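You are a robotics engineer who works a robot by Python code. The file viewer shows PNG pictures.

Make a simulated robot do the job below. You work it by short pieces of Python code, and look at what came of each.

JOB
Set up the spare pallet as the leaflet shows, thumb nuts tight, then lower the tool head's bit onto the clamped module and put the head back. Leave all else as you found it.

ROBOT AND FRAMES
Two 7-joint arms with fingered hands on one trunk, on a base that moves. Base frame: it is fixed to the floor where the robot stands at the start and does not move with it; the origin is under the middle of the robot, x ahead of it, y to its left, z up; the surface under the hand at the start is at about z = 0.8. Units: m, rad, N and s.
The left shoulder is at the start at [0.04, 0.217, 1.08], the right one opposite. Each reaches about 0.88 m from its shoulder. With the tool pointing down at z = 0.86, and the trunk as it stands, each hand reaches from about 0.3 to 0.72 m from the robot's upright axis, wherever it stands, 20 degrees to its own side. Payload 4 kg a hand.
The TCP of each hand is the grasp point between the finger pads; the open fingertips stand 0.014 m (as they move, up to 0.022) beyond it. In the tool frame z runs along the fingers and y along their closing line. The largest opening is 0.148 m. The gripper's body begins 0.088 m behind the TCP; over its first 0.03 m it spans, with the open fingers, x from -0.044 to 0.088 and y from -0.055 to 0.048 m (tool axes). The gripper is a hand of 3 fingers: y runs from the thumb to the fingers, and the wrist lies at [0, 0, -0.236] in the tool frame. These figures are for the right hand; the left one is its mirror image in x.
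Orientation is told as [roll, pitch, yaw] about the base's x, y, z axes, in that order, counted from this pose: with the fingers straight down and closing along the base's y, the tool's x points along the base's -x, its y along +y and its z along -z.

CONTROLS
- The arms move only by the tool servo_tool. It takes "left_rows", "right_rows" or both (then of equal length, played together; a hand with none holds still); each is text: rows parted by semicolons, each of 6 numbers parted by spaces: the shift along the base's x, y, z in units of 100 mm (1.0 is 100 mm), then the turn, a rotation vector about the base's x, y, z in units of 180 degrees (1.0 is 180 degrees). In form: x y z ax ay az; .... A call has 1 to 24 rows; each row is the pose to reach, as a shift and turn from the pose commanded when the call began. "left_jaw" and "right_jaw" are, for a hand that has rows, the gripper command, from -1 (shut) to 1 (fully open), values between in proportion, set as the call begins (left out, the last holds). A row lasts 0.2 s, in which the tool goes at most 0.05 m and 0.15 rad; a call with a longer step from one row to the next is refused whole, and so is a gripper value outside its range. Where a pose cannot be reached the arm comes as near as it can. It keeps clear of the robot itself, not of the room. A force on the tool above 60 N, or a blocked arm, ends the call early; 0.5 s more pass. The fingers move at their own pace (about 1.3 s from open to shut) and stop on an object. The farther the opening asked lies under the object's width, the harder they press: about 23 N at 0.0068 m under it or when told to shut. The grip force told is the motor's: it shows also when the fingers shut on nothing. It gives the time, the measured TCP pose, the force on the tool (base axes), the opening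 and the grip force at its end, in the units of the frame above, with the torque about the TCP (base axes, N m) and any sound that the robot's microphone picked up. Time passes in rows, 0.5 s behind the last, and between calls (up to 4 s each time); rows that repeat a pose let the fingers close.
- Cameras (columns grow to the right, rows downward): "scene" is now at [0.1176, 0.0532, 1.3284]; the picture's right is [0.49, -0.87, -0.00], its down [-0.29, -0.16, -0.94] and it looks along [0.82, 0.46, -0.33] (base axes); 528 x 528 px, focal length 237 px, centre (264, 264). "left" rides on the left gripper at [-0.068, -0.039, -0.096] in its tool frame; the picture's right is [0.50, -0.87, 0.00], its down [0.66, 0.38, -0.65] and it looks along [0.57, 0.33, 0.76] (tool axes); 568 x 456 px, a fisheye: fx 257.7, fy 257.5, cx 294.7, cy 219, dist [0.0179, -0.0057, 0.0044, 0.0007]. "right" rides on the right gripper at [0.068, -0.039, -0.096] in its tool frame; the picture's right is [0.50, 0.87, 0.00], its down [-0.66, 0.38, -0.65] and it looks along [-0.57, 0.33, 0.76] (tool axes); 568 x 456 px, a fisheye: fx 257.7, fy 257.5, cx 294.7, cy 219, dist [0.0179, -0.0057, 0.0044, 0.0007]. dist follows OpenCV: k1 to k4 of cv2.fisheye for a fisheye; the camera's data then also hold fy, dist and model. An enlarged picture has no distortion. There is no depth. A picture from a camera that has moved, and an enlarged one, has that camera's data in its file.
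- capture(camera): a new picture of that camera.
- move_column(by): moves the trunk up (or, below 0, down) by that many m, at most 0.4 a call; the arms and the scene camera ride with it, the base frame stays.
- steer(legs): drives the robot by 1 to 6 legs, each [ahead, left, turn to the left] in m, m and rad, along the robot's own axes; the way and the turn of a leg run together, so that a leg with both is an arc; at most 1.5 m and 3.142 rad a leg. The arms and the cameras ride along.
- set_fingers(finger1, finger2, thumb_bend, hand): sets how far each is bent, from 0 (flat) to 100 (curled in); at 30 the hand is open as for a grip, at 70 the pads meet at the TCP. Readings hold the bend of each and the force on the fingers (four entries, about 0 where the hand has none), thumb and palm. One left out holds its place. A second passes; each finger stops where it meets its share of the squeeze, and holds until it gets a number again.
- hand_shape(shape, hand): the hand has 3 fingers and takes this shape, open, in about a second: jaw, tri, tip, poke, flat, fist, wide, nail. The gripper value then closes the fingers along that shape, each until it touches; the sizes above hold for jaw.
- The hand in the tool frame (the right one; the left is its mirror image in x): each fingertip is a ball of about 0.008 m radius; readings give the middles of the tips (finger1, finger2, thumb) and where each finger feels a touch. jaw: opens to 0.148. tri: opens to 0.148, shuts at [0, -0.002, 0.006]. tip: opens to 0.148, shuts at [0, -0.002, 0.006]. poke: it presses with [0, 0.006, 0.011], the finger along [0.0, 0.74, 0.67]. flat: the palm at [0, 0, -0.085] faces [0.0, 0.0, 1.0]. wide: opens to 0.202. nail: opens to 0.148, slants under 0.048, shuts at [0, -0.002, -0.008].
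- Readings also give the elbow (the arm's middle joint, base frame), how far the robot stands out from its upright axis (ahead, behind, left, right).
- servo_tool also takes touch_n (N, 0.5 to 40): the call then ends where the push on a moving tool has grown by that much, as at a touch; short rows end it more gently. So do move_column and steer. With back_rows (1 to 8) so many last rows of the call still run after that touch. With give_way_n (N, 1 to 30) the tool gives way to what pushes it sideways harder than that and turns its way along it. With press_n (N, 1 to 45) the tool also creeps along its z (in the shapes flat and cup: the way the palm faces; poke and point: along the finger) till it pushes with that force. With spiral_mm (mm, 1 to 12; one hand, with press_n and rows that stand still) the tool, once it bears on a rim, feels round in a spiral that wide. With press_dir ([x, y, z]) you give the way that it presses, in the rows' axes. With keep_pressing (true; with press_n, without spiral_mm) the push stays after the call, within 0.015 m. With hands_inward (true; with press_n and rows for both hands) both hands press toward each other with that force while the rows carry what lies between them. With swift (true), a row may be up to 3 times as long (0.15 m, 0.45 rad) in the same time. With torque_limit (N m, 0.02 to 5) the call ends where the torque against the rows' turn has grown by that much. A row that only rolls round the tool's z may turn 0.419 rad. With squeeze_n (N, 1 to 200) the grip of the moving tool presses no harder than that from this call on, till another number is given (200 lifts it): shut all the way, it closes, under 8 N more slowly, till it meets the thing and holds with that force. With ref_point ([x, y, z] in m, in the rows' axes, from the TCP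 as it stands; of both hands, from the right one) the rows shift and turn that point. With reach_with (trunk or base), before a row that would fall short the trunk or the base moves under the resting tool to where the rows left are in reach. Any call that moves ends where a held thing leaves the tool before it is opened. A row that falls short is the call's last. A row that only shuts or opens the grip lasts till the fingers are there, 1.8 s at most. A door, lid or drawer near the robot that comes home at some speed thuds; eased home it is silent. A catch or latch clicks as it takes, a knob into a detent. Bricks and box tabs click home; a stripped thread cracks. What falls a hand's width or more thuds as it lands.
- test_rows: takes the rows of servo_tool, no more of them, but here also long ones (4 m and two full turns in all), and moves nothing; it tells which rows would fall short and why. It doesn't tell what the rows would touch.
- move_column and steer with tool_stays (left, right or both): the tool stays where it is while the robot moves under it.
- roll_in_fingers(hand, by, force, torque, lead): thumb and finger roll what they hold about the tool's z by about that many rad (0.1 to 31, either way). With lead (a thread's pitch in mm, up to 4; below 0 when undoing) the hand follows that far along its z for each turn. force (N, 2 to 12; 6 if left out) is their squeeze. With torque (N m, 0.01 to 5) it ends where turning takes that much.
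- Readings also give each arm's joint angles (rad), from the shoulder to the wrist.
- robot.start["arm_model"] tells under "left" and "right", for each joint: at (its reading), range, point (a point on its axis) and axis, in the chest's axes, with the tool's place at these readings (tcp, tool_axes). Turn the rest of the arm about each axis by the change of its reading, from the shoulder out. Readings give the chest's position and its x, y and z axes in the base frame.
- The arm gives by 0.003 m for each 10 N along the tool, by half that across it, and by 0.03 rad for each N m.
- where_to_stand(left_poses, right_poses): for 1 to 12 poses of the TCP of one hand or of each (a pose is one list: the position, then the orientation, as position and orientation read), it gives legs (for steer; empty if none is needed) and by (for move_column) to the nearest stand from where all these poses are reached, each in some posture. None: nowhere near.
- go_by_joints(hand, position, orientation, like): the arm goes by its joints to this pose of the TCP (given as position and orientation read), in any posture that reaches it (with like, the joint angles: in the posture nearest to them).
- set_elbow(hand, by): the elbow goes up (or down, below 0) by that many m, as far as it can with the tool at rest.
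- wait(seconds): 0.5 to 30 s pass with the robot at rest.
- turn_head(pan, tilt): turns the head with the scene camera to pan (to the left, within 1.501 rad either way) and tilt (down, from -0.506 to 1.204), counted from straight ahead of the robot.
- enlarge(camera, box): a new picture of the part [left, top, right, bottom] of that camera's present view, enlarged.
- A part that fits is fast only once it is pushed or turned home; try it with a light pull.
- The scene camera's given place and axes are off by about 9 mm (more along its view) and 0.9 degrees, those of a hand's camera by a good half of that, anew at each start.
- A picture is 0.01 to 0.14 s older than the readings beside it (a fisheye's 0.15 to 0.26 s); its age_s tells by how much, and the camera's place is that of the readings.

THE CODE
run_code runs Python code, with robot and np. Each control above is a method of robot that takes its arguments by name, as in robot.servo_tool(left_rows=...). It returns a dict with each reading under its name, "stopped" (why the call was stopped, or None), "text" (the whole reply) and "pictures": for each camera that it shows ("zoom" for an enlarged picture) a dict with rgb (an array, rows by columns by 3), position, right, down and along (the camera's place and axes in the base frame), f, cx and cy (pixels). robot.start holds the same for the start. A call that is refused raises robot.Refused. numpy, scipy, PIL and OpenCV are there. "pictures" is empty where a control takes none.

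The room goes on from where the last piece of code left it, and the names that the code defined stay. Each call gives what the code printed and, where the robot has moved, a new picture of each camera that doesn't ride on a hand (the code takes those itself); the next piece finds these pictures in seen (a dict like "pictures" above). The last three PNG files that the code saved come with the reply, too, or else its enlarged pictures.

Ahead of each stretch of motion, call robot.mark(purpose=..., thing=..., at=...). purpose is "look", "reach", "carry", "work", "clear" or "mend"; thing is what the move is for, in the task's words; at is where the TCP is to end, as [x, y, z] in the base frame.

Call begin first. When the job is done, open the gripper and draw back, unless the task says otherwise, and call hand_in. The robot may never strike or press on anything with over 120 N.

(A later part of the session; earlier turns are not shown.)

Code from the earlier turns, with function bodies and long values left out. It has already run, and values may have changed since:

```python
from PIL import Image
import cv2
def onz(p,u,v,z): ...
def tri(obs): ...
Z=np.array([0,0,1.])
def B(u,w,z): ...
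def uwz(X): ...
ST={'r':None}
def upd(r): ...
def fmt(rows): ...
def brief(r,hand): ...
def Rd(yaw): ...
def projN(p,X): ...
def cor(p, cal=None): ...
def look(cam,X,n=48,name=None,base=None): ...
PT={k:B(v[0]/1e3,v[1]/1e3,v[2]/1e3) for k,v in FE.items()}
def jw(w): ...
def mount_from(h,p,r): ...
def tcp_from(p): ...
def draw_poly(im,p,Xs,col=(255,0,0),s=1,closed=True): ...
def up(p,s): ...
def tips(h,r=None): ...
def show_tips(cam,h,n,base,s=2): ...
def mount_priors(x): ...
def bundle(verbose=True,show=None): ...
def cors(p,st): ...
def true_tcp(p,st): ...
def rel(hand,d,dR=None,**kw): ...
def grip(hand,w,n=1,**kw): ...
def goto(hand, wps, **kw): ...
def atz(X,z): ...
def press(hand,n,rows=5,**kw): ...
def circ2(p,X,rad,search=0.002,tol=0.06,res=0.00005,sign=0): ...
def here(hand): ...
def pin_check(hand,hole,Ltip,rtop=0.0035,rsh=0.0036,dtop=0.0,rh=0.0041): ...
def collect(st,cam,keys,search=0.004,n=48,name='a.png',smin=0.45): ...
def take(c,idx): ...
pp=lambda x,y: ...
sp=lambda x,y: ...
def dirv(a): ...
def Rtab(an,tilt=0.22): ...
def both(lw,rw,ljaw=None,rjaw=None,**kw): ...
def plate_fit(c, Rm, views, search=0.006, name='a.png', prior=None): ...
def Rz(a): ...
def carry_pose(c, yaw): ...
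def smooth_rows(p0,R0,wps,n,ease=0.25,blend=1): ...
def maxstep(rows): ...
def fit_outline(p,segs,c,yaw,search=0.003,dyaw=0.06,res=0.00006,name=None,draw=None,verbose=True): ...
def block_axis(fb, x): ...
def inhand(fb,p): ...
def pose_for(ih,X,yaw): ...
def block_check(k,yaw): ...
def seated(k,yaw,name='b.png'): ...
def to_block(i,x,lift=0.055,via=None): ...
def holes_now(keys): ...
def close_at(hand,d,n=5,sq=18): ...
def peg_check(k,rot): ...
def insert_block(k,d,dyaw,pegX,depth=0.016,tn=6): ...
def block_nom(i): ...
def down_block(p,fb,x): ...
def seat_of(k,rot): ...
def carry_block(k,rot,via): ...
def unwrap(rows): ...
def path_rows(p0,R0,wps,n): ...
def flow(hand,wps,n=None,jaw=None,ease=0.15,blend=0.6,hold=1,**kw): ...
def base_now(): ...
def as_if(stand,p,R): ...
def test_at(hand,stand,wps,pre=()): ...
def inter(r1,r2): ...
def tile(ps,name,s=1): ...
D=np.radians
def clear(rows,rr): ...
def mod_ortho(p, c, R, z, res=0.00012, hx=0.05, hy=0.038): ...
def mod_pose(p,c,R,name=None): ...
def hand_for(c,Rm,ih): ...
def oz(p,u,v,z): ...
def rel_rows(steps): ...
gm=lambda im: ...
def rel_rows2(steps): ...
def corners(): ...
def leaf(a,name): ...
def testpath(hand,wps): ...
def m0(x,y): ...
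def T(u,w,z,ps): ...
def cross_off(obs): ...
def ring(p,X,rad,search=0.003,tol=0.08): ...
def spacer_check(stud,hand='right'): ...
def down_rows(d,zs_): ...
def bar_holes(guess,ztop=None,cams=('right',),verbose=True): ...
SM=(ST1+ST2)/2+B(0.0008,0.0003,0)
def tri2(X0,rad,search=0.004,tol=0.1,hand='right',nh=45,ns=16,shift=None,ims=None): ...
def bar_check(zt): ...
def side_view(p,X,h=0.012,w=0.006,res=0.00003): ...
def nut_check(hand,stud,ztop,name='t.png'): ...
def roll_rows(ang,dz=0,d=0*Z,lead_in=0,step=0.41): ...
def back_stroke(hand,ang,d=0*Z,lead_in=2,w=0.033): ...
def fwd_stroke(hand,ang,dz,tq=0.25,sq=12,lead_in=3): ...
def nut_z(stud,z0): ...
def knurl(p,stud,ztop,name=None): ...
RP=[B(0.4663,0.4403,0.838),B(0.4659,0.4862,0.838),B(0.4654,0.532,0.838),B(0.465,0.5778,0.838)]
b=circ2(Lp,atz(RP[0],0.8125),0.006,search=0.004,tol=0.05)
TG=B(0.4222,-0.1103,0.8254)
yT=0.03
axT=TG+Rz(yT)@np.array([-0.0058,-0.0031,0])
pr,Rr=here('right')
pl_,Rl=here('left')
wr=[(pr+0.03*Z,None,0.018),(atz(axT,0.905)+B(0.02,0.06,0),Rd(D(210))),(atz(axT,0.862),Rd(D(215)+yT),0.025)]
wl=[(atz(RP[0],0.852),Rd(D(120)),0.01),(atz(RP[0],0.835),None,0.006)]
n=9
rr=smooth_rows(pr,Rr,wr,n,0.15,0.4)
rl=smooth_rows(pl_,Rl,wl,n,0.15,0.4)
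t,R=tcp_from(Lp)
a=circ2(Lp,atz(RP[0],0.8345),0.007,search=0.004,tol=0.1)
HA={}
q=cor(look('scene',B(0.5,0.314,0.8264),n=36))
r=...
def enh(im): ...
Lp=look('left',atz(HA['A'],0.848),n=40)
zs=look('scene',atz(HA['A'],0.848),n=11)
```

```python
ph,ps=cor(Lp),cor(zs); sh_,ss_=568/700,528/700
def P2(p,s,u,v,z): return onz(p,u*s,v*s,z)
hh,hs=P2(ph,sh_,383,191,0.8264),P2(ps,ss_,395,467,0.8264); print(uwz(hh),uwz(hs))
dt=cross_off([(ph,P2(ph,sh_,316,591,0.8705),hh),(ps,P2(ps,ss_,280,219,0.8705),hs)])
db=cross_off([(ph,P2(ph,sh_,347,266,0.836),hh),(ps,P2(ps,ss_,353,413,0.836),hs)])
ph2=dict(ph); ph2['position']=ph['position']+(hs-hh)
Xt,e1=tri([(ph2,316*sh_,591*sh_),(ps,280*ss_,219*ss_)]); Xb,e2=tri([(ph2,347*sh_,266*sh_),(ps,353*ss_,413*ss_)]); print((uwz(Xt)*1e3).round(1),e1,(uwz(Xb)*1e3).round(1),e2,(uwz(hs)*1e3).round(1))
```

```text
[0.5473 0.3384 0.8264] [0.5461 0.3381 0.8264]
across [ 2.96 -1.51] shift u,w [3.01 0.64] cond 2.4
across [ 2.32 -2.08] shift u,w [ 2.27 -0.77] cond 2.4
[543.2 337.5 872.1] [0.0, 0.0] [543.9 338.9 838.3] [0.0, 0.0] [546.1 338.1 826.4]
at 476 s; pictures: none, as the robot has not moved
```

```python
st_=[(0.0015,0.0001,-0.004,-0.018,0.008,0),(0.0025,0.0001,-0.009,-0.03,0.013,0),(0.0025,0.0001,-0.009,-0.03,0.013,0)]
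r=upd(robot.servo_tool(left_rows=rel_rows2(st_))); brief(r,'left')
def rp_view(hole,ztop=None,name='t.png'):
    t,R=here('left'); ztop=ztop or t[2]+0.0045
    ph=cor(look('left',atz(hole,ztop-0.022),n=42)); ps=cor(look('scene',atz(hole,ztop-0.022),n=11))
    A=[circ2(p,atz(t,ztop),0.0034,search=0.005,tol=0.08) for p in (ph,ps)]
    A2=[circ2(p,a['X']-0.0035*Z,0.0069,search=0.003,tol=0.05) for p,a in zip((ph,ps),A)]
    Hh=[circ2(p,hole,0.0041,search=0.003,tol=0.05) for p in (ph,ps)]
    print('fits',[round(x['s'],2) for x in A+A2+Hh],'hole',[(uwz(x['X'])*1e3).round(1).tolist() for x in Hh])
    ph2=dict(ph); ph2['position']=ph['position']+(Hh[1]['X']-Hh[0]['X'])
    Xt,e=tri([(ph2,*A2[0]['px']),(ps,*A2[1]['px'])]); Xt=Xt+0.0035*Z; print('top',(uwz(Xt)*1e3).round(1),e,'tcp',(uwz(t)*1e3).round(1),'hole-top',(uwz(Hh[1]['X']-Xt)*1e3).round(1))
    ims=[]
    for p in (ph2,ps):
        s=700/p['rgb'].shape[0]; im=enh(cv2.resize(p['rgb'],(700,700)))
        for Xc,rr_,col in ((Xt-0.0035*Z,0.0069,(0,255,0)),(Xt-0.0255*Z,0.006,(255,255,0)),(Xt-0.0338*Z,0.0038,(255,0,0)),(Hh[1]['X'],0.0041,(0,255,255))):
            q=projN(p,np.array([Xc+rr_*dirv(x) for x in np.linspace(0,6.283,37)]))*s
            for x in q: cv2.circle(im,(int(x[0]),int(x[1])),1,col,-1)
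        ims.append(im)
    Image.fromarray(np.hstack(ims)).save(name); return Xt,Hh[1]['X'],ph2,ps
Xt,Hs,ph2,ps=rp_view(HA['A'])
```

```text
t 476.3 stop: None | left uwz [0.5473 0.3386 0.8585] rpy [0.023, 0.021, 1.871] F [-0.6, 0.4, -0.6] M [0.0, 0.0, -0.01] w 0.0102 g 12.6 ff [11.6, 11.6, 0.0, 0.1, 11.6, 0.0]
    ["left joints allow a turn about the tool's z of: [3.665, -2.793]"]
fits [0.58, 0.64, 0.91, 0.85, 0.56, 0.62] hole [[548.0, 339.5, 826.4], [546.0, 338.0, 826.4]]
top [545.5 337.9 864.5] [0.0002, 0.0002] tcp [547.8 338.4 858.5] hole-top [  0.5   0.1 -38.1]
at 476 s; pictures: scene, t.png
```

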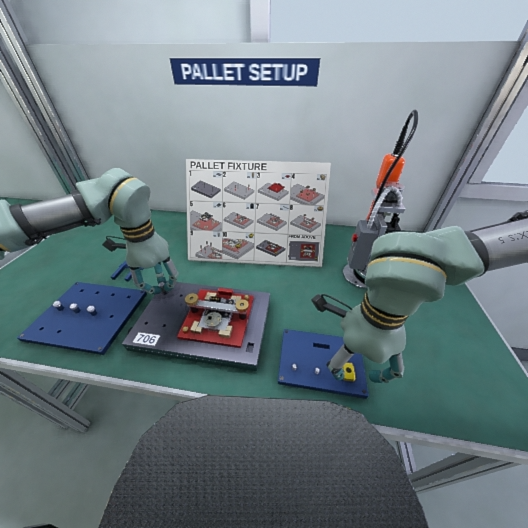

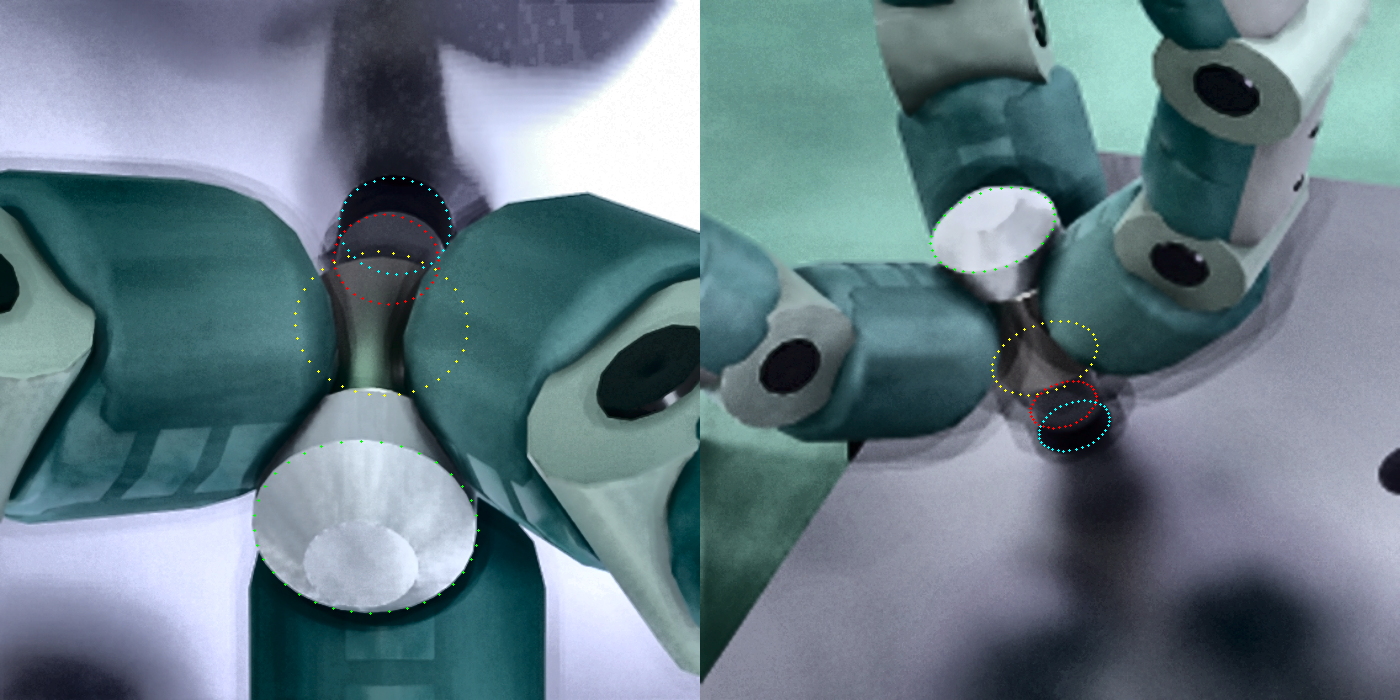

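```python
robot.mark(purpose="carry",thing="rest pin",at=list(B(0.5476,0.3386,0.847)))
d=B(0.0003,0.0001,0)
r=upd(robot.servo_tool(left_rows=down_rows(d,[-0.002,-0.004,-0.006,-0.008,-0.010,-0.012,-0.014]),touch_n=5)); brief(r,'left')
print((uwz(here('left')[0])*1e3).round(1))
```

```text
t 478.2 stop: stopped in row 7 (left hand): the force on the tool changed by as much as was asked; the commanded pose now lies on the row's line, as far along as the tool got | left uwz [0.5486 0.3384 0.8516] rpy [0.023, 0.021, 1.871] F [-0.8, -0.8, -1.1] M [0.01, -0.02, 0.02] w 0.0099 g 18.2 ff [16.3, 16.2, 0.1, 0.0, 15.9, 0.0]
    ["left joints allow a turn about the tool's z of: [3.665, -2.793]", "stopped in row 7 (left hand): the force on the tool changed by as much as was asked; the commanded pose now lies on the row's line, as far along as the tool got"]
[548.5 339.1 851. ]
at 478 s; pictures: scene
```

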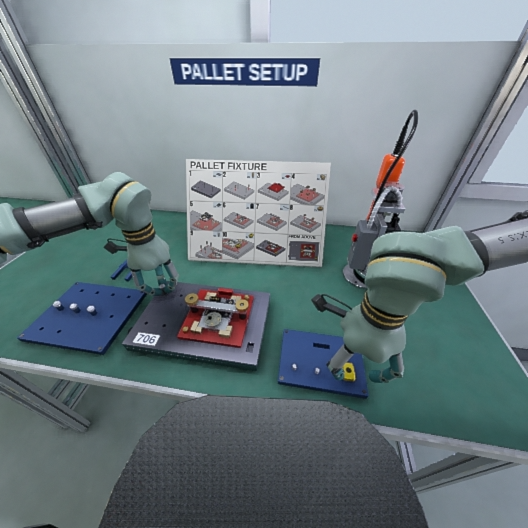

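```python
robot.mark(purpose="work",thing="rest pin",at=list(B(0.5485,0.339,0.847)))
r=press('left',16,6)
```

```text
t 479.6 stop: None | left uwz [0.5475 0.3388 0.8447] rpy [0.021, 0.024, 1.873] F [-1.2, 3.1, 14.9] M [0.03, 0.04, 0.0] w 0.0103 g 17.6 ff [19.6, 17.3, 0.0, 0.0, 17.9, 0.0]
    ["left joints allow a turn about the tool's z of: [3.665, -2.793]", 'heard: snap']
   cam-tcp [548.  338.5 844.2] [0.0211 0.0237 2.095 ] meanF [-0.52, 1.73, 8.71]
at 480 s; pictures: scene
```

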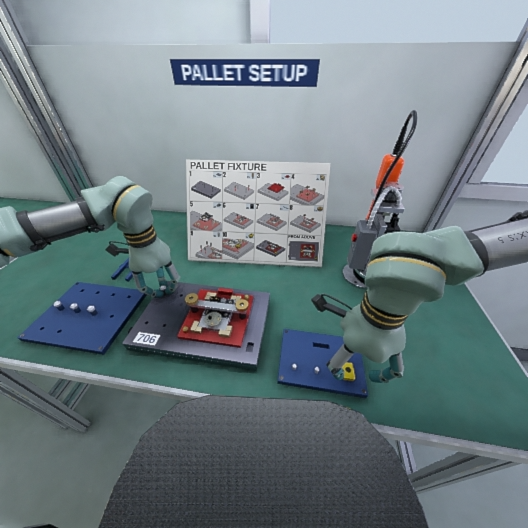

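```python
robot.mark(purpose="clear",thing="rest pin",at=list(B(0.548,0.3385,0.845)))
r=grip('left',0.026)
print([ (uwz(x)*1e3).round(1) for x in RP], {k:(uwz(v)*1e3).round(1) for k,v in HA.items()})
z=robot.enlarge(camera='scene',box=[184,200,334,270])
p=z['pictures']['zoom']; print(p['rgb'].shape)
z1=robot.enlarge(camera='scene',box=[188,228,228,264])['pictures']['zoom']['rgb']
z2=robot.enlarge(camera='scene',box=[284,232,326,268])['pictures']['zoom']['rgb']
z3=robot.enlarge(camera='scene',box=[218,228,290,268])['pictures']['zoom']['rgb']
Image.fromarray(z1).save('a.png');Image.fromarray(z2).save('b.png');Image.fromarray(z3).save('c.png')
```

```text
t 481.6 stop: None | left uwz [0.5496 0.3402 0.8464] rpy [0.021, 0.024, 1.873] F [-0.2, 0.7, -0.7] M [-0.03, 0.01, 0.0] w 0.027 g 0.0 ff [0.0, 0.1, 0.0, 0.1, 0.0, 0.0]
    ["left joints allow a turn about the tool's z of: [3.665, -2.793]"]
   tips [[-0.0182, 0.0098, 0.0055], [0.0181, 0.01, 0.0051], [-0.0004, -0.02, 0.0047]]
[array([466.3, 440.3, 838. ]), array([465.9, 486.2, 838. ]), array([465.4, 532. , 838. ]), array([465. , 577.8, 838. ])] {'A': array([546. , 338. , 826.4]), 'Bh': array([546.6, 294.2, 826.4]), 'C': array([454.3, 336.9, 826.4]), 'D': array([454.9, 293. , 826.4])}
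(528, 528, 3)
at 482 s; pictures: scene, a.png, b.png, c.png
```

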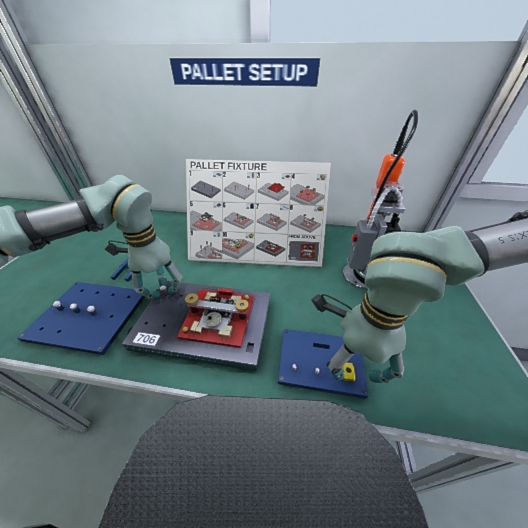

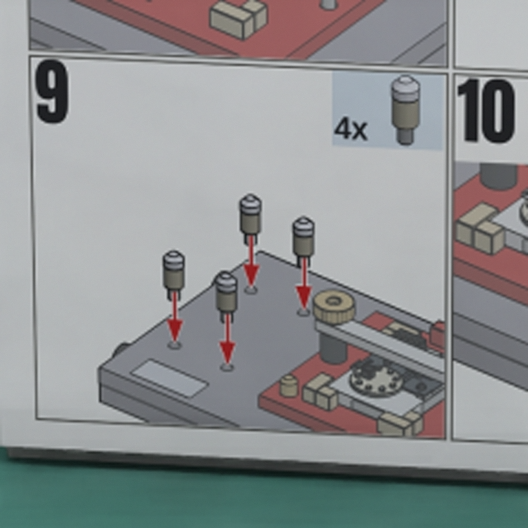

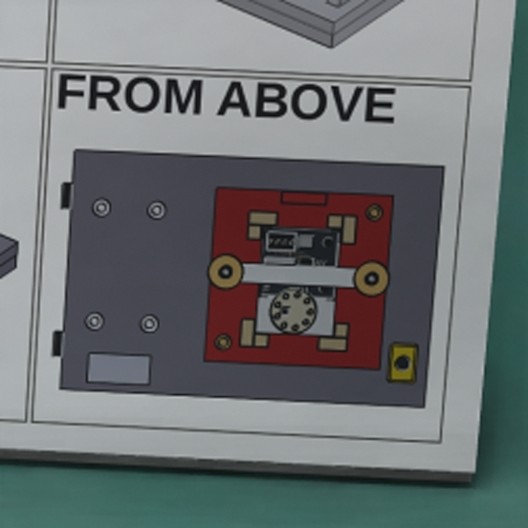

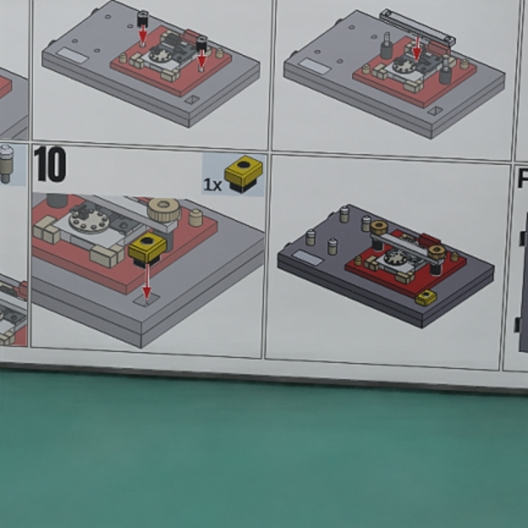

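```python
robot.mark(purpose="reach",thing="rest pin",at=list(B(0.4659,0.4862,0.835)))
r=flow('left',[T(549,340,876,120),T(500,430,880,120),T(466,486.2,872,120),T(465.9,486.2,856,120)],hold=2)
def rp_pick_view(i,name='t.png'):
    t,R=here('left')
    ph=cor(look('left',RP[i]-0.008*Z,n=42)); ps=cor(look('scene',RP[i]-0.008*Z,n=11))
    A=[circ2(p,RP[i]-0.0035*Z,0.0069,search=0.004,tol=0.05) for p in (ph,ps)]
    print([(round(a['s'],2),(uwz(a['X'])*1e3).round(1).tolist()) for a in A],'tcp',(uwz(t)*1e3).round(1))
    ims=[]
    for p,a in zip((ph,ps),A):
        s=600/p['rgb'].shape[0]; im=enh(cv2.resize(p['rgb'],(600,600)))
        for Xc,rr_,col in ((a['X'],0.0069,(0,255,0)),(atz(t,RP[i][2]-0.0035),0.0069,(255,0,0))):
            q=projN(p,np.array([Xc+rr_*dirv(x) for x in np.linspace(0,6.283,37)]))*s
            for x in q: cv2.circle(im,(int(x[0]),int(x[1])),1,col,-1)
        ims.append(im)
    Image.fromarray(np.hstack(ims)).save(name); return A
A=rp_pick_view(1)
p=cor(look('scene',atz(HA['A'],0.84),n=14)); 
im=enh(cv2.resize(p['rgb'],(600,600))); s=600/p['rgb'].shape[0]
for Xc,rr_,col in ((atz(HA['A'],0.8484),0.0069,(0,255,0)),(HA['A'],0.006,(255,0,0))):
    for x in projN(p,np.array([Xc+rr_*dirv(x) for x in np.linspace(0,6.283,37)]))*s: cv2.circle(im,(int(x[0]),int(x[1])),1,col,-1)
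Image.fromarray(im).save('a.png')
```

```text
t 484.2 stop: None | left uwz [0.4639 0.4882 0.847 ] rpy [0.004, -0.002, 1.873] F [-0.5, 0.4, 0.2] M [-0.05, 0.03, 0.01] w 0.0274 g 0.0 ff [0.1, 0.0, 0.1, 0.0, 0.0, 0.0]
    ["left joints allow a turn about the tool's z of: [3.316, -2.793]"]
   rows 6 cam-tcp [464.3 486.5 846.4] aim [465.9 486.2 856. ]
[(0.95, [467.2, 487.0, 834.5]), (0.78, [465.5, 485.7, 834.5])] tcp [464.3 486.5 846.4]
at 484 s; pictures: scene, t.png, a.png
```

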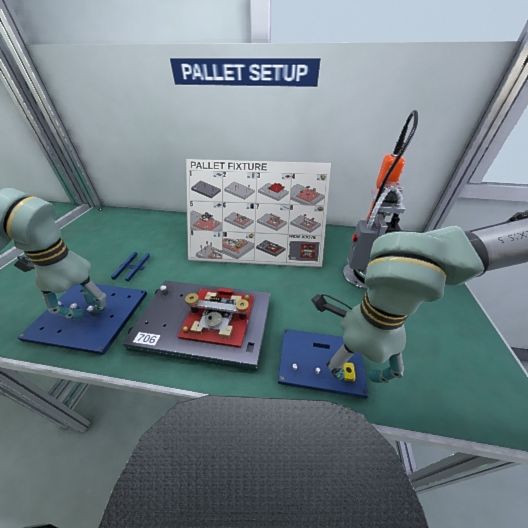

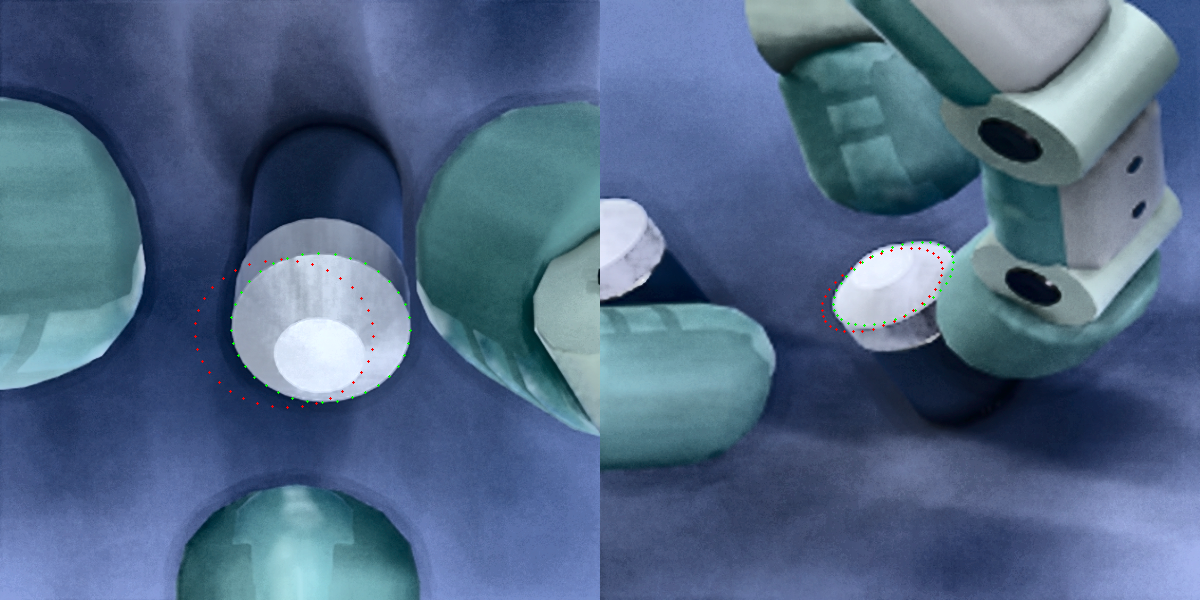

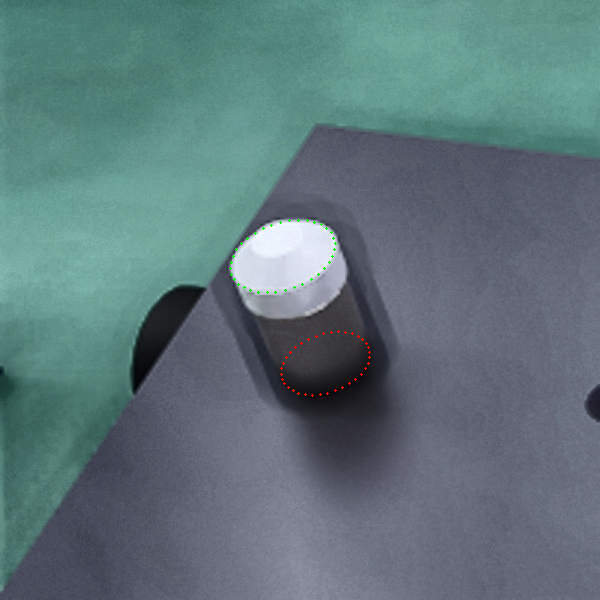

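```python
t,R=here('left')
d=B(0.0024,0.0002,0.835-t[2])
r=upd(robot.servo_tool(left_rows=fmt([list(B(0.002,0.0002,-0.004)*10)+[0,0,0],list(d*10)+[0,0,0]]))); brief(r,'left'); print((uwz(here('left')[0])*1e3).round(1))
r=close_at('left',[0,0,0],n=5,sq=18); print((uwz(here('left')[0])*1e3).round(1))
```

```text
t 484.9 stop: None | left uwz [0.4672 0.4852 0.8369] rpy [0.004, -0.002, 1.873] F [-0.8, 0.0, 0.1] M [0.0, 0.02, -0.05] w 0.0274 g 0.1 ff [0.0, 0.1, 0.0, 0.0, 0.0, 0.1]
    ["left joints allow a turn about the tool's z of: [3.316, -2.793]"]
[466.7 484.6 836.5]
t 486.7 stop: None | left uwz [0.4672 0.4852 0.8368] rpy [0.004, -0.002, 1.873] F [1.2, -0.1, -0.8] M [0.0, -0.03, 0.05] w 0.0113 g 12.6 ff [11.0, 10.3, 0.0, 0.0, 10.7, 0.0]
    ["left joints allow a turn about the tool's z of: [3.316, -2.793]"]
[[-0.0063, 0.0036, 0.0059], [0.0043, 0.0038, 0.0055], [-0.001, -0.007, 0.0047]]
[466.7 484.6 836.4]
at 487 s; pictures: scene
```

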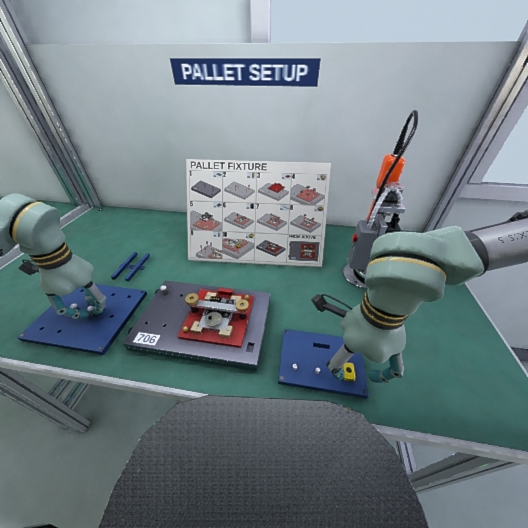

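```python
robot.mark(purpose="carry",thing="rest pin",at=list(B(0.4543,0.3369,0.850)))
t,R=here('left'); u0,w0,z0=uwz(t)*1e3
r=flow('left',[(t+0.012*Z,R),(t+0.040*Z,R),T(458,380,882,120),T(454.5,337,878,120),T(454.5,337,865,120)],n=10,hold=3)
def rp_view2(hole,dz): return rp_view(hole,ztop=here('left')[0][2]+dz)
_=rp_view2(HA['C'],0.002)
```

```text
t 489.4 stop: None | left uwz [0.4556 0.3379 0.8635] rpy [0.003, 0.004, 1.872] F [-0.1, -0.4, -1.1] M [0.02, 0.02, 0.0] w 0.0114 g 12.7 ff [11.1, 10.0, 0.0, 0.0, 10.4, 0.0]
    ["left joints allow a turn about the tool's z of: [3.84, -2.618]"]
   rows 10 cam-tcp [455.3 337.5 863.3] aim [454.5 337.  865. ]
fits [0.84, 0.79, 0.78, 0.82, 0.5, 0.58] hole [[454.9, 337.6, 826.4], [454.4, 336.9, 826.4]]
top [453.3 338.5 865.4] [0.0001, 0.0001] tcp [455.3 337.5 863.3] hole-top [  1.   -1.6 -39. ]
at 489 s; pictures: scene, t.png
```

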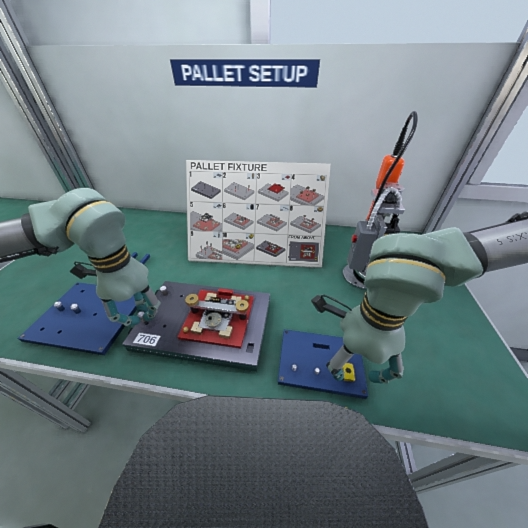

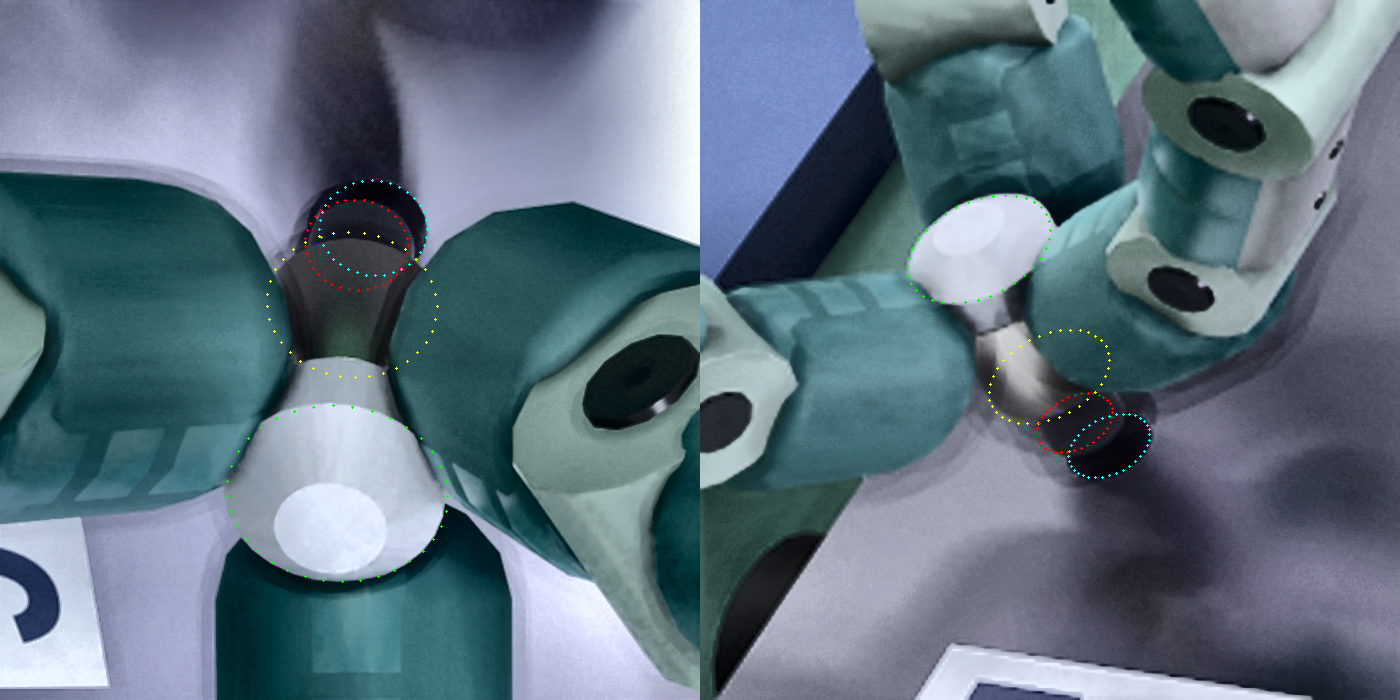

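```python
d=B(0.0009,-0.0015,0)
r=upd(robot.servo_tool(left_rows=down_rows(d,[-0.001,-0.002,-0.003,-0.005,-0.007,-0.009,-0.011,-0.013]),touch_n=5)); brief(r,'left')
print((uwz(here('left')[0])*1e3).round(1))
_=rp_view2(HA['C'],0.002)
```

```text
t 491.6 stop: None | left uwz [0.4568 0.3362 0.854 ] rpy [0.003, 0.004, 1.872] F [-0.7, -0.1, 3.3] M [0.0, 0.02, 0.02] w 0.0124 g 18.3 ff [17.1, 14.4, 0.0, 0.0, 15.4, 0.1]
    ["left joints allow a turn about the tool's z of: [4.014, -2.618]"]
[457.3 335.4 854.2]
fits [0.81, 0.73, 0.85, 0.87, 0.58, 0.34] hole [[455.6, 337.5, 826.4], [452.5, 335.7, 826.4]]
top [453.4 334.2 859. ] [0.0005, 0.0005] tcp [457.3 335.4 854.2] hole-top [ -1.    1.4 -32.6]
at 492 s; pictures: scene, t.png
```

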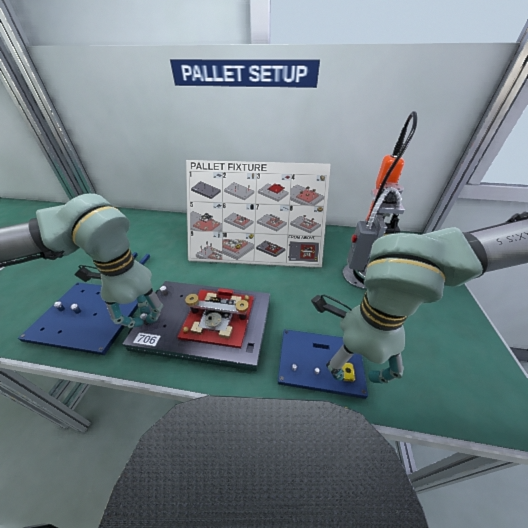

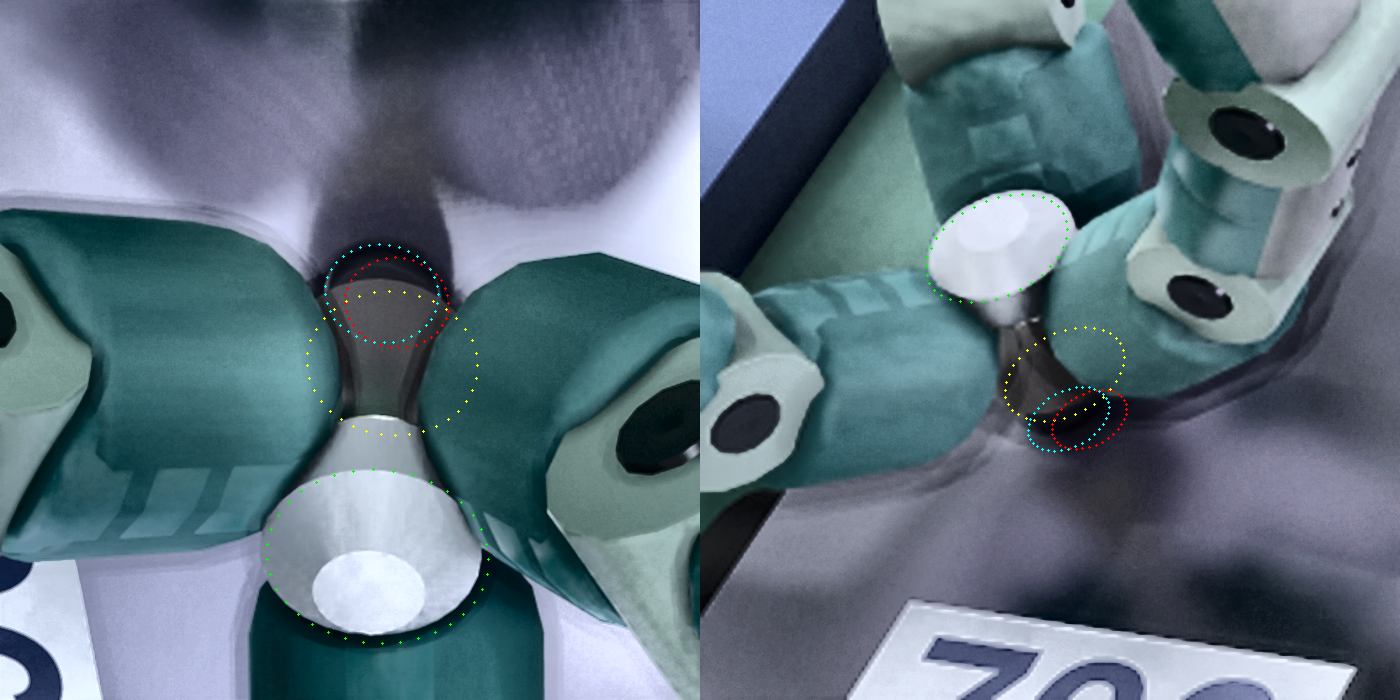

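```python
def rp_top(hole,off,dz=0.002):
    t,R=here('left'); ztop=t[2]+dz
    ph=cor(look('left',atz(hole,ztop-0.022),n=42)); ps=cor(look('scene',atz(hole,ztop-0.022),n=11))
    A=[circ2(p,atz(t,ztop),0.0034,search=0.005,tol=0.08) for p in (ph,ps)]
    A2=[circ2(p,a['X']-0.0035*Z,0.0069,search=0.003,tol=0.05) for p,a in zip((ph,ps),A)]
    ph2=dict(ph); ph2['position']=ph['position']+off
    Xt,e=tri([(ph2,*A2[0]['px']),(ps,*A2[1]['px'])]); Xt=Xt+0.0035*Z; print('top',(uwz(Xt)*1e3).round(1),e,'tcp',(uwz(t)*1e3).round(1),'hole-top',(uwz(hole-Xt)*1e3).round(1))
rp_top(HA['C'],B(-0.0005,-0.0007,0))
print(ST['r']['left_touch'],ST['r']['left_fingertips'])
```

```text
top [455.2 334.9 857.8] [0.0004, 0.0004] tcp [457.3 335.4 854.2] hole-top [ -0.8   2.  -31.4]
[[-0.0077, 0.0038, 0.0034], [0.0043, 0.0032, 0.0039], [-0.0003, -0.0062, 0.0034]] [[-0.0123, 0.0057, 0.0051], [0.0098, 0.0048, 0.0048], [0.0005, -0.011, 0.0046]]
at 492 s; pictures: 1704_zoom.png, 1706_zoom.png
```

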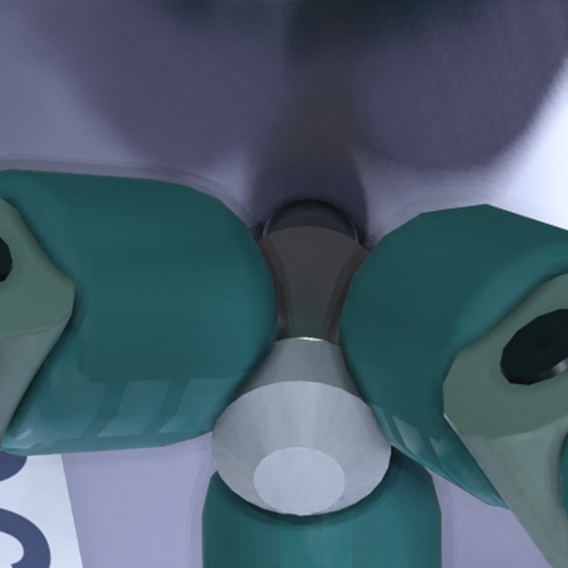

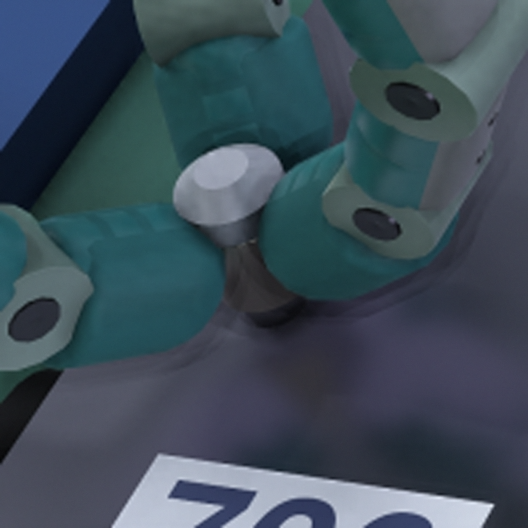

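```python
robot.mark(purpose="work",thing="rest pin",at=list(B(0.456,0.337,0.847)))
d=B(-0.0007,0.0015,0)
r=upd(robot.servo_tool(left_rows=fmt([list(d*10)+[0,0,0]]*6),press_n=14)); brief(r,'left'); print((uwz(here('left')[0])*1e3).round(1))
rp_top(HA['C'],B(-0.0005,-0.0007,0),dz=0.004)
```

```text
t 493.3 stop: None | left uwz [0.4561 0.3377 0.8477] rpy [0.003, 0.005, 1.872] F [-0.5, 0.0, 7.9] M [0.01, 0.0, -0.01] w 0.0134 g 17.8 ff [17.1, 14.7, 0.1, 0.0, 15.4, 0.0]
    ["left joints allow a turn about the tool's z of: [4.014, -2.618]", 'heard: snap']
[456.6 336.5 847.4]
top [454.8 336.4 852.5] [0.0001, 0.0001] tcp [456.6 336.5 847.4] hole-top [ -0.5   0.5 -26.1]
at 493 s; pictures: scene, 1711_zoom.png, 1713_zoom.png
```

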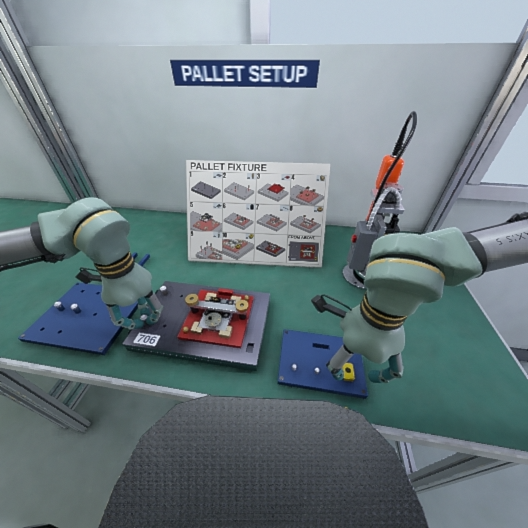

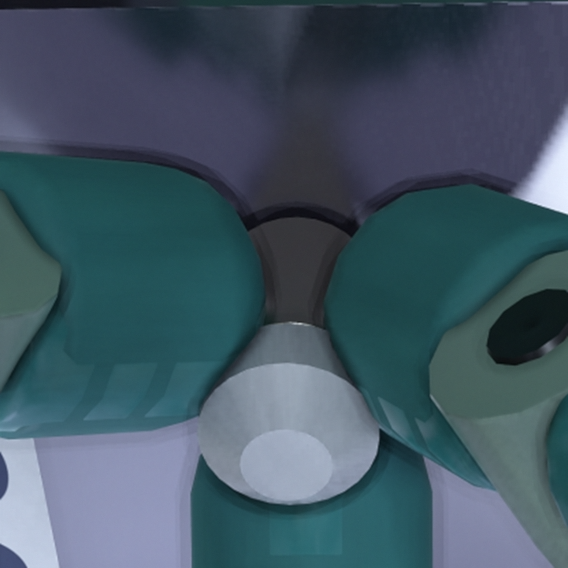

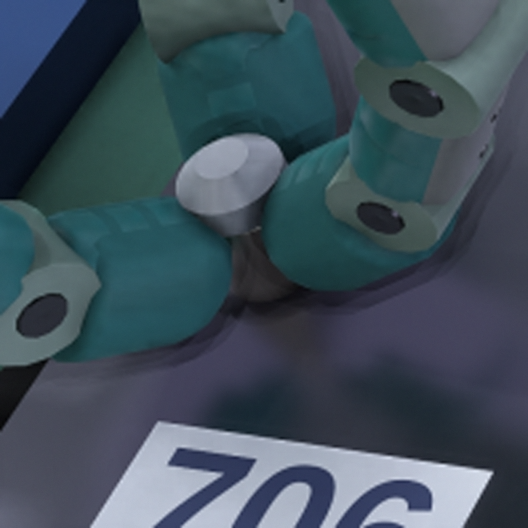

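```python
robot.mark(purpose="clear",thing="rest pin",at=list(B(0.456,0.337,0.878)))
r=grip('left',0.026)
t,R=here('left')
robot.mark(purpose="reach",thing="rest pin",at=list(B(0.4654,0.532,0.835)))
r=flow('left',[(t+0.034*Z,R),T(462,450,884,120),T(466,531.5,876,120),T(466,531.5,858,120)],n=8,hold=2)
A=rp_pick_view(2)
p=cor(look('scene',atz(HA['C'],0.84),n=14)); 
im=enh(cv2.resize(p['rgb'],(600,600))); s=600/p['rgb'].shape[0]
for Xc,rr_,col in ((atz(HA['C'],0.8484),0.0069,(0,255,0)),(HA['C'],0.006,(255,0,0))):
    for x in projN(p,np.array([Xc+rr_*dirv(x) for x in np.linspace(0,6.283,37)]))*s: cv2.circle(im,(int(x[0]),int(x[1])),1,col,-1)
Image.fromarray(im).save('a.png')
```

```text
t 495.4 stop: None | left uwz [0.4562 0.3378 0.8479] rpy [0.003, 0.004, 1.872] F [0.0, -0.7, -0.8] M [0.01, 0.0, -0.01] w 0.026 g 0.1 ff [0.0, 0.0, 0.0, 0.0, 0.0, 0.0]
    ["left joints allow a turn about the tool's z of: [4.014, -2.618]"]
   tips [[-0.0179, 0.0107, 0.0053], [0.0176, 0.0096, 0.0064], [-0.0002, -0.0194, 0.0058]]
t 497.5 stop: None | left uwz [0.4671 0.5318 0.8535] rpy [0.001, -0.003, 1.869] F [-0.5, 0.0, -0.2] M [-0.02, -0.01, 0.0] w 0.0267 g 0.0 ff [0.0, 0.1, 0.1, 0.0, 0.1, 0.1]
    ["left joints allow a turn about the tool's z of: [3.142, -2.967]"]
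   rows 8 cam-tcp [467.1 531.3 853.6] aim [466.  531.5 858. ]
[(0.94, [465.9, 533.5, 834.5]), (0.57, [464.8, 531.5, 834.5])] tcp [467.1 531.3 853.6]
at 498 s; pictures: scene, t.png, a.png
```

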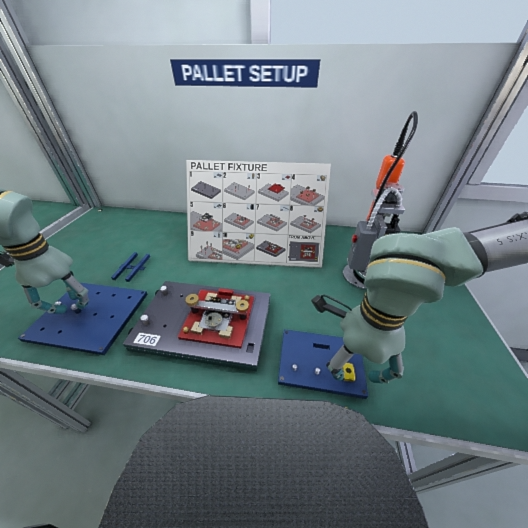

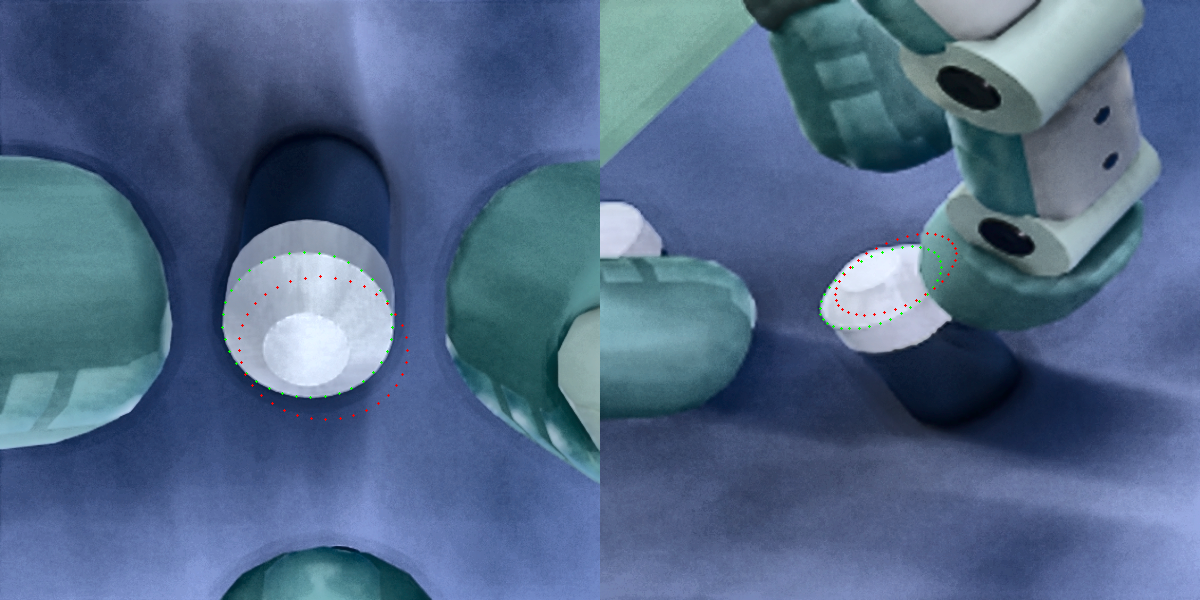

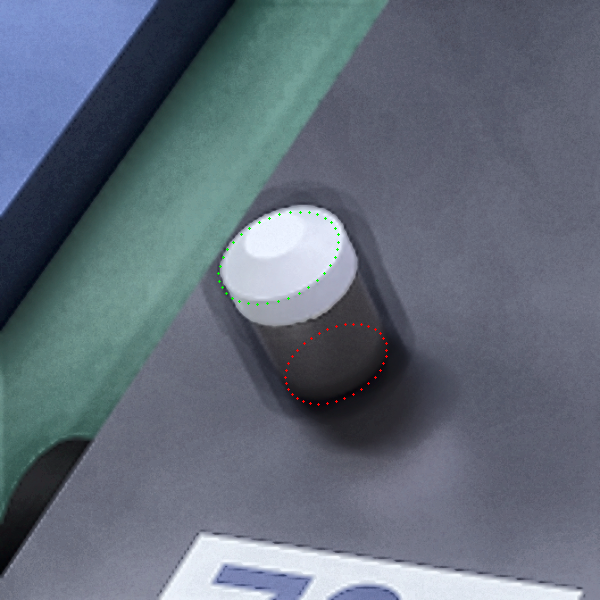

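```python
t,R=here('left')
d=B(-0.0007,0.0014,0.8335-t[2])
r=upd(robot.servo_tool(left_rows=fmt([list(B(-0.0007,0.0014,-0.008)*10)+[0,0,0],list(d*10)+[0,0,0]]))); brief(r,'left'); print((uwz(here('left')[0])*1e3).round(1))
r=close_at('left',[0,0,0],n=5,sq=18); print((uwz(here('left')[0])*1e3).round(1))
if 0.007<r['left_gripper_width']<0.016:
    robot.mark(purpose="carry",thing="rest pin",at=list(B(0.5466,0.2942,0.848)))
    t,R=here('left')
    r=flow('left',[(t+0.012*Z,R),(t+0.042*Z,R),T(500,400,896,120),T(535,310,896,120),T(547,294.2,888,120),T(547,294.2,864,120)],n=12,hold=3)
    _=rp_view2(HA['Bh'],0.004)
```

```text
t 498.4 stop: None | left uwz [0.4658 0.533  0.8337] rpy [0.001, -0.003, 1.871] F [-1.3, 0.6, -0.1] M [0.01, 0.0, -0.02] w 0.0267 g 0.0 ff [0.0, 0.1, 0.0, 0.1, 0.1, 0.1]
    ["left joints allow a turn about the tool's z of: [3.316, -3.142]"]
[465.3 533.4 834.5]
t 500.4 stop: None | left uwz [0.4663 0.533  0.8332] rpy [-0.001, -0.003, 1.869] F [0.0, 1.0, -0.3] M [0.03, -0.05, -0.01] w 0.0098 g 17.8 ff [16.5, 15.4, 0.0, 0.0, 16.9, 0.0]
    ["left joints allow a turn about the tool's z of: [3.316, -3.142]"]
[[-0.0058, 0.0026, 0.0044], [0.0058, 0.0043, 0.0041], [0.0003, -0.0051, 0.0054]]
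[465.8 533.4 834. ]
t 504.3 stop: None | left uwz [0.5456 0.2941 0.8637] rpy [-0.004, 0.003, 1.873] F [0.0, -0.4, -0.4] M [0.01, -0.02, -0.02] w 0.0097 g 18.0 ff [16.8, 15.7, 0.1, 0.0, 16.3, 0.1]
    ["left joints allow a turn about the tool's z of: [3.84, -2.618]"]
   rows 12 cam-tcp [546.1 293.7 863.7] aim [547.  294.2 864. ]
fits [0.8, 0.55, 0.91, 0.9, 0.84, 0.87] hole [[547.4, 296.2, 826.4], [546.6, 294.1, 826.4]]
top [544.6 292.4 870.7] [0.0002, 0.0002] tcp [546.1 293.7 863.7] hole-top [  2.    1.8 -44.3]
at 504 s; pictures: scene, t.png
```

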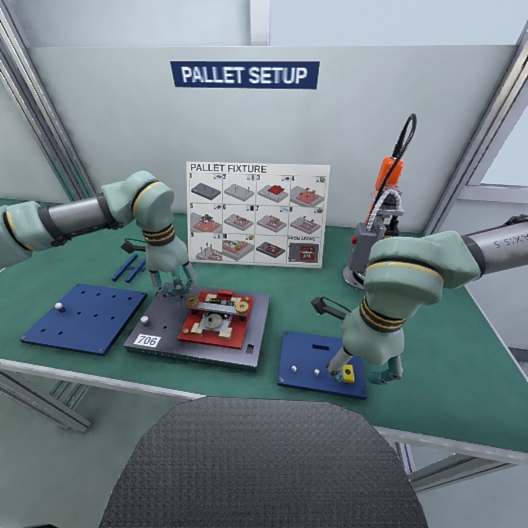

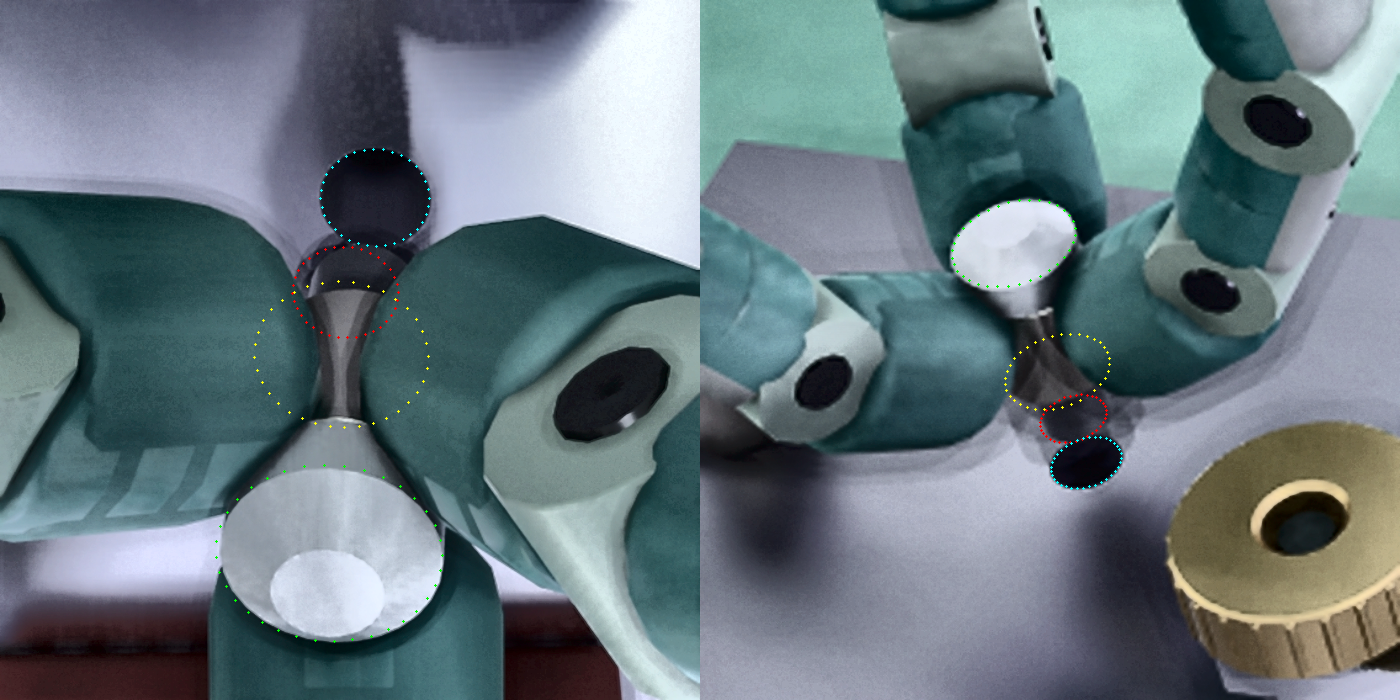

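```python
d=B(0.0016,0.0016,0)
r=upd(robot.servo_tool(left_rows=down_rows(d,[-0.003,-0.005,-0.005]))); brief(r,'left')
_=rp_view2(HA['Bh'],0.004)
```

```text
t 505.1 stop: None | left uwz [0.5473 0.2964 0.8589] rpy [-0.004, 0.003, 1.873] F [0.0, -0.1, -0.2] M [-0.02, 0.0, -0.03] w 0.0097 g 18.3 ff [16.9, 15.8, 0.0, 0.0, 16.4, 0.0]
    ["left joints allow a turn about the tool's z of: [3.84, -2.618]"]
fits [0.75, 0.53, 0.91, 0.88, 0.43, 0.58] hole [[547.0, 294.5, 826.4], [546.6, 294.1, 826.4]]
top [545.6 294.5 865. ] [0.0002, 0.0002] tcp [547.3 295.7 859.2] hole-top [  1.   -0.4 -38.6]
at 505 s; pictures: scene, t.png
```

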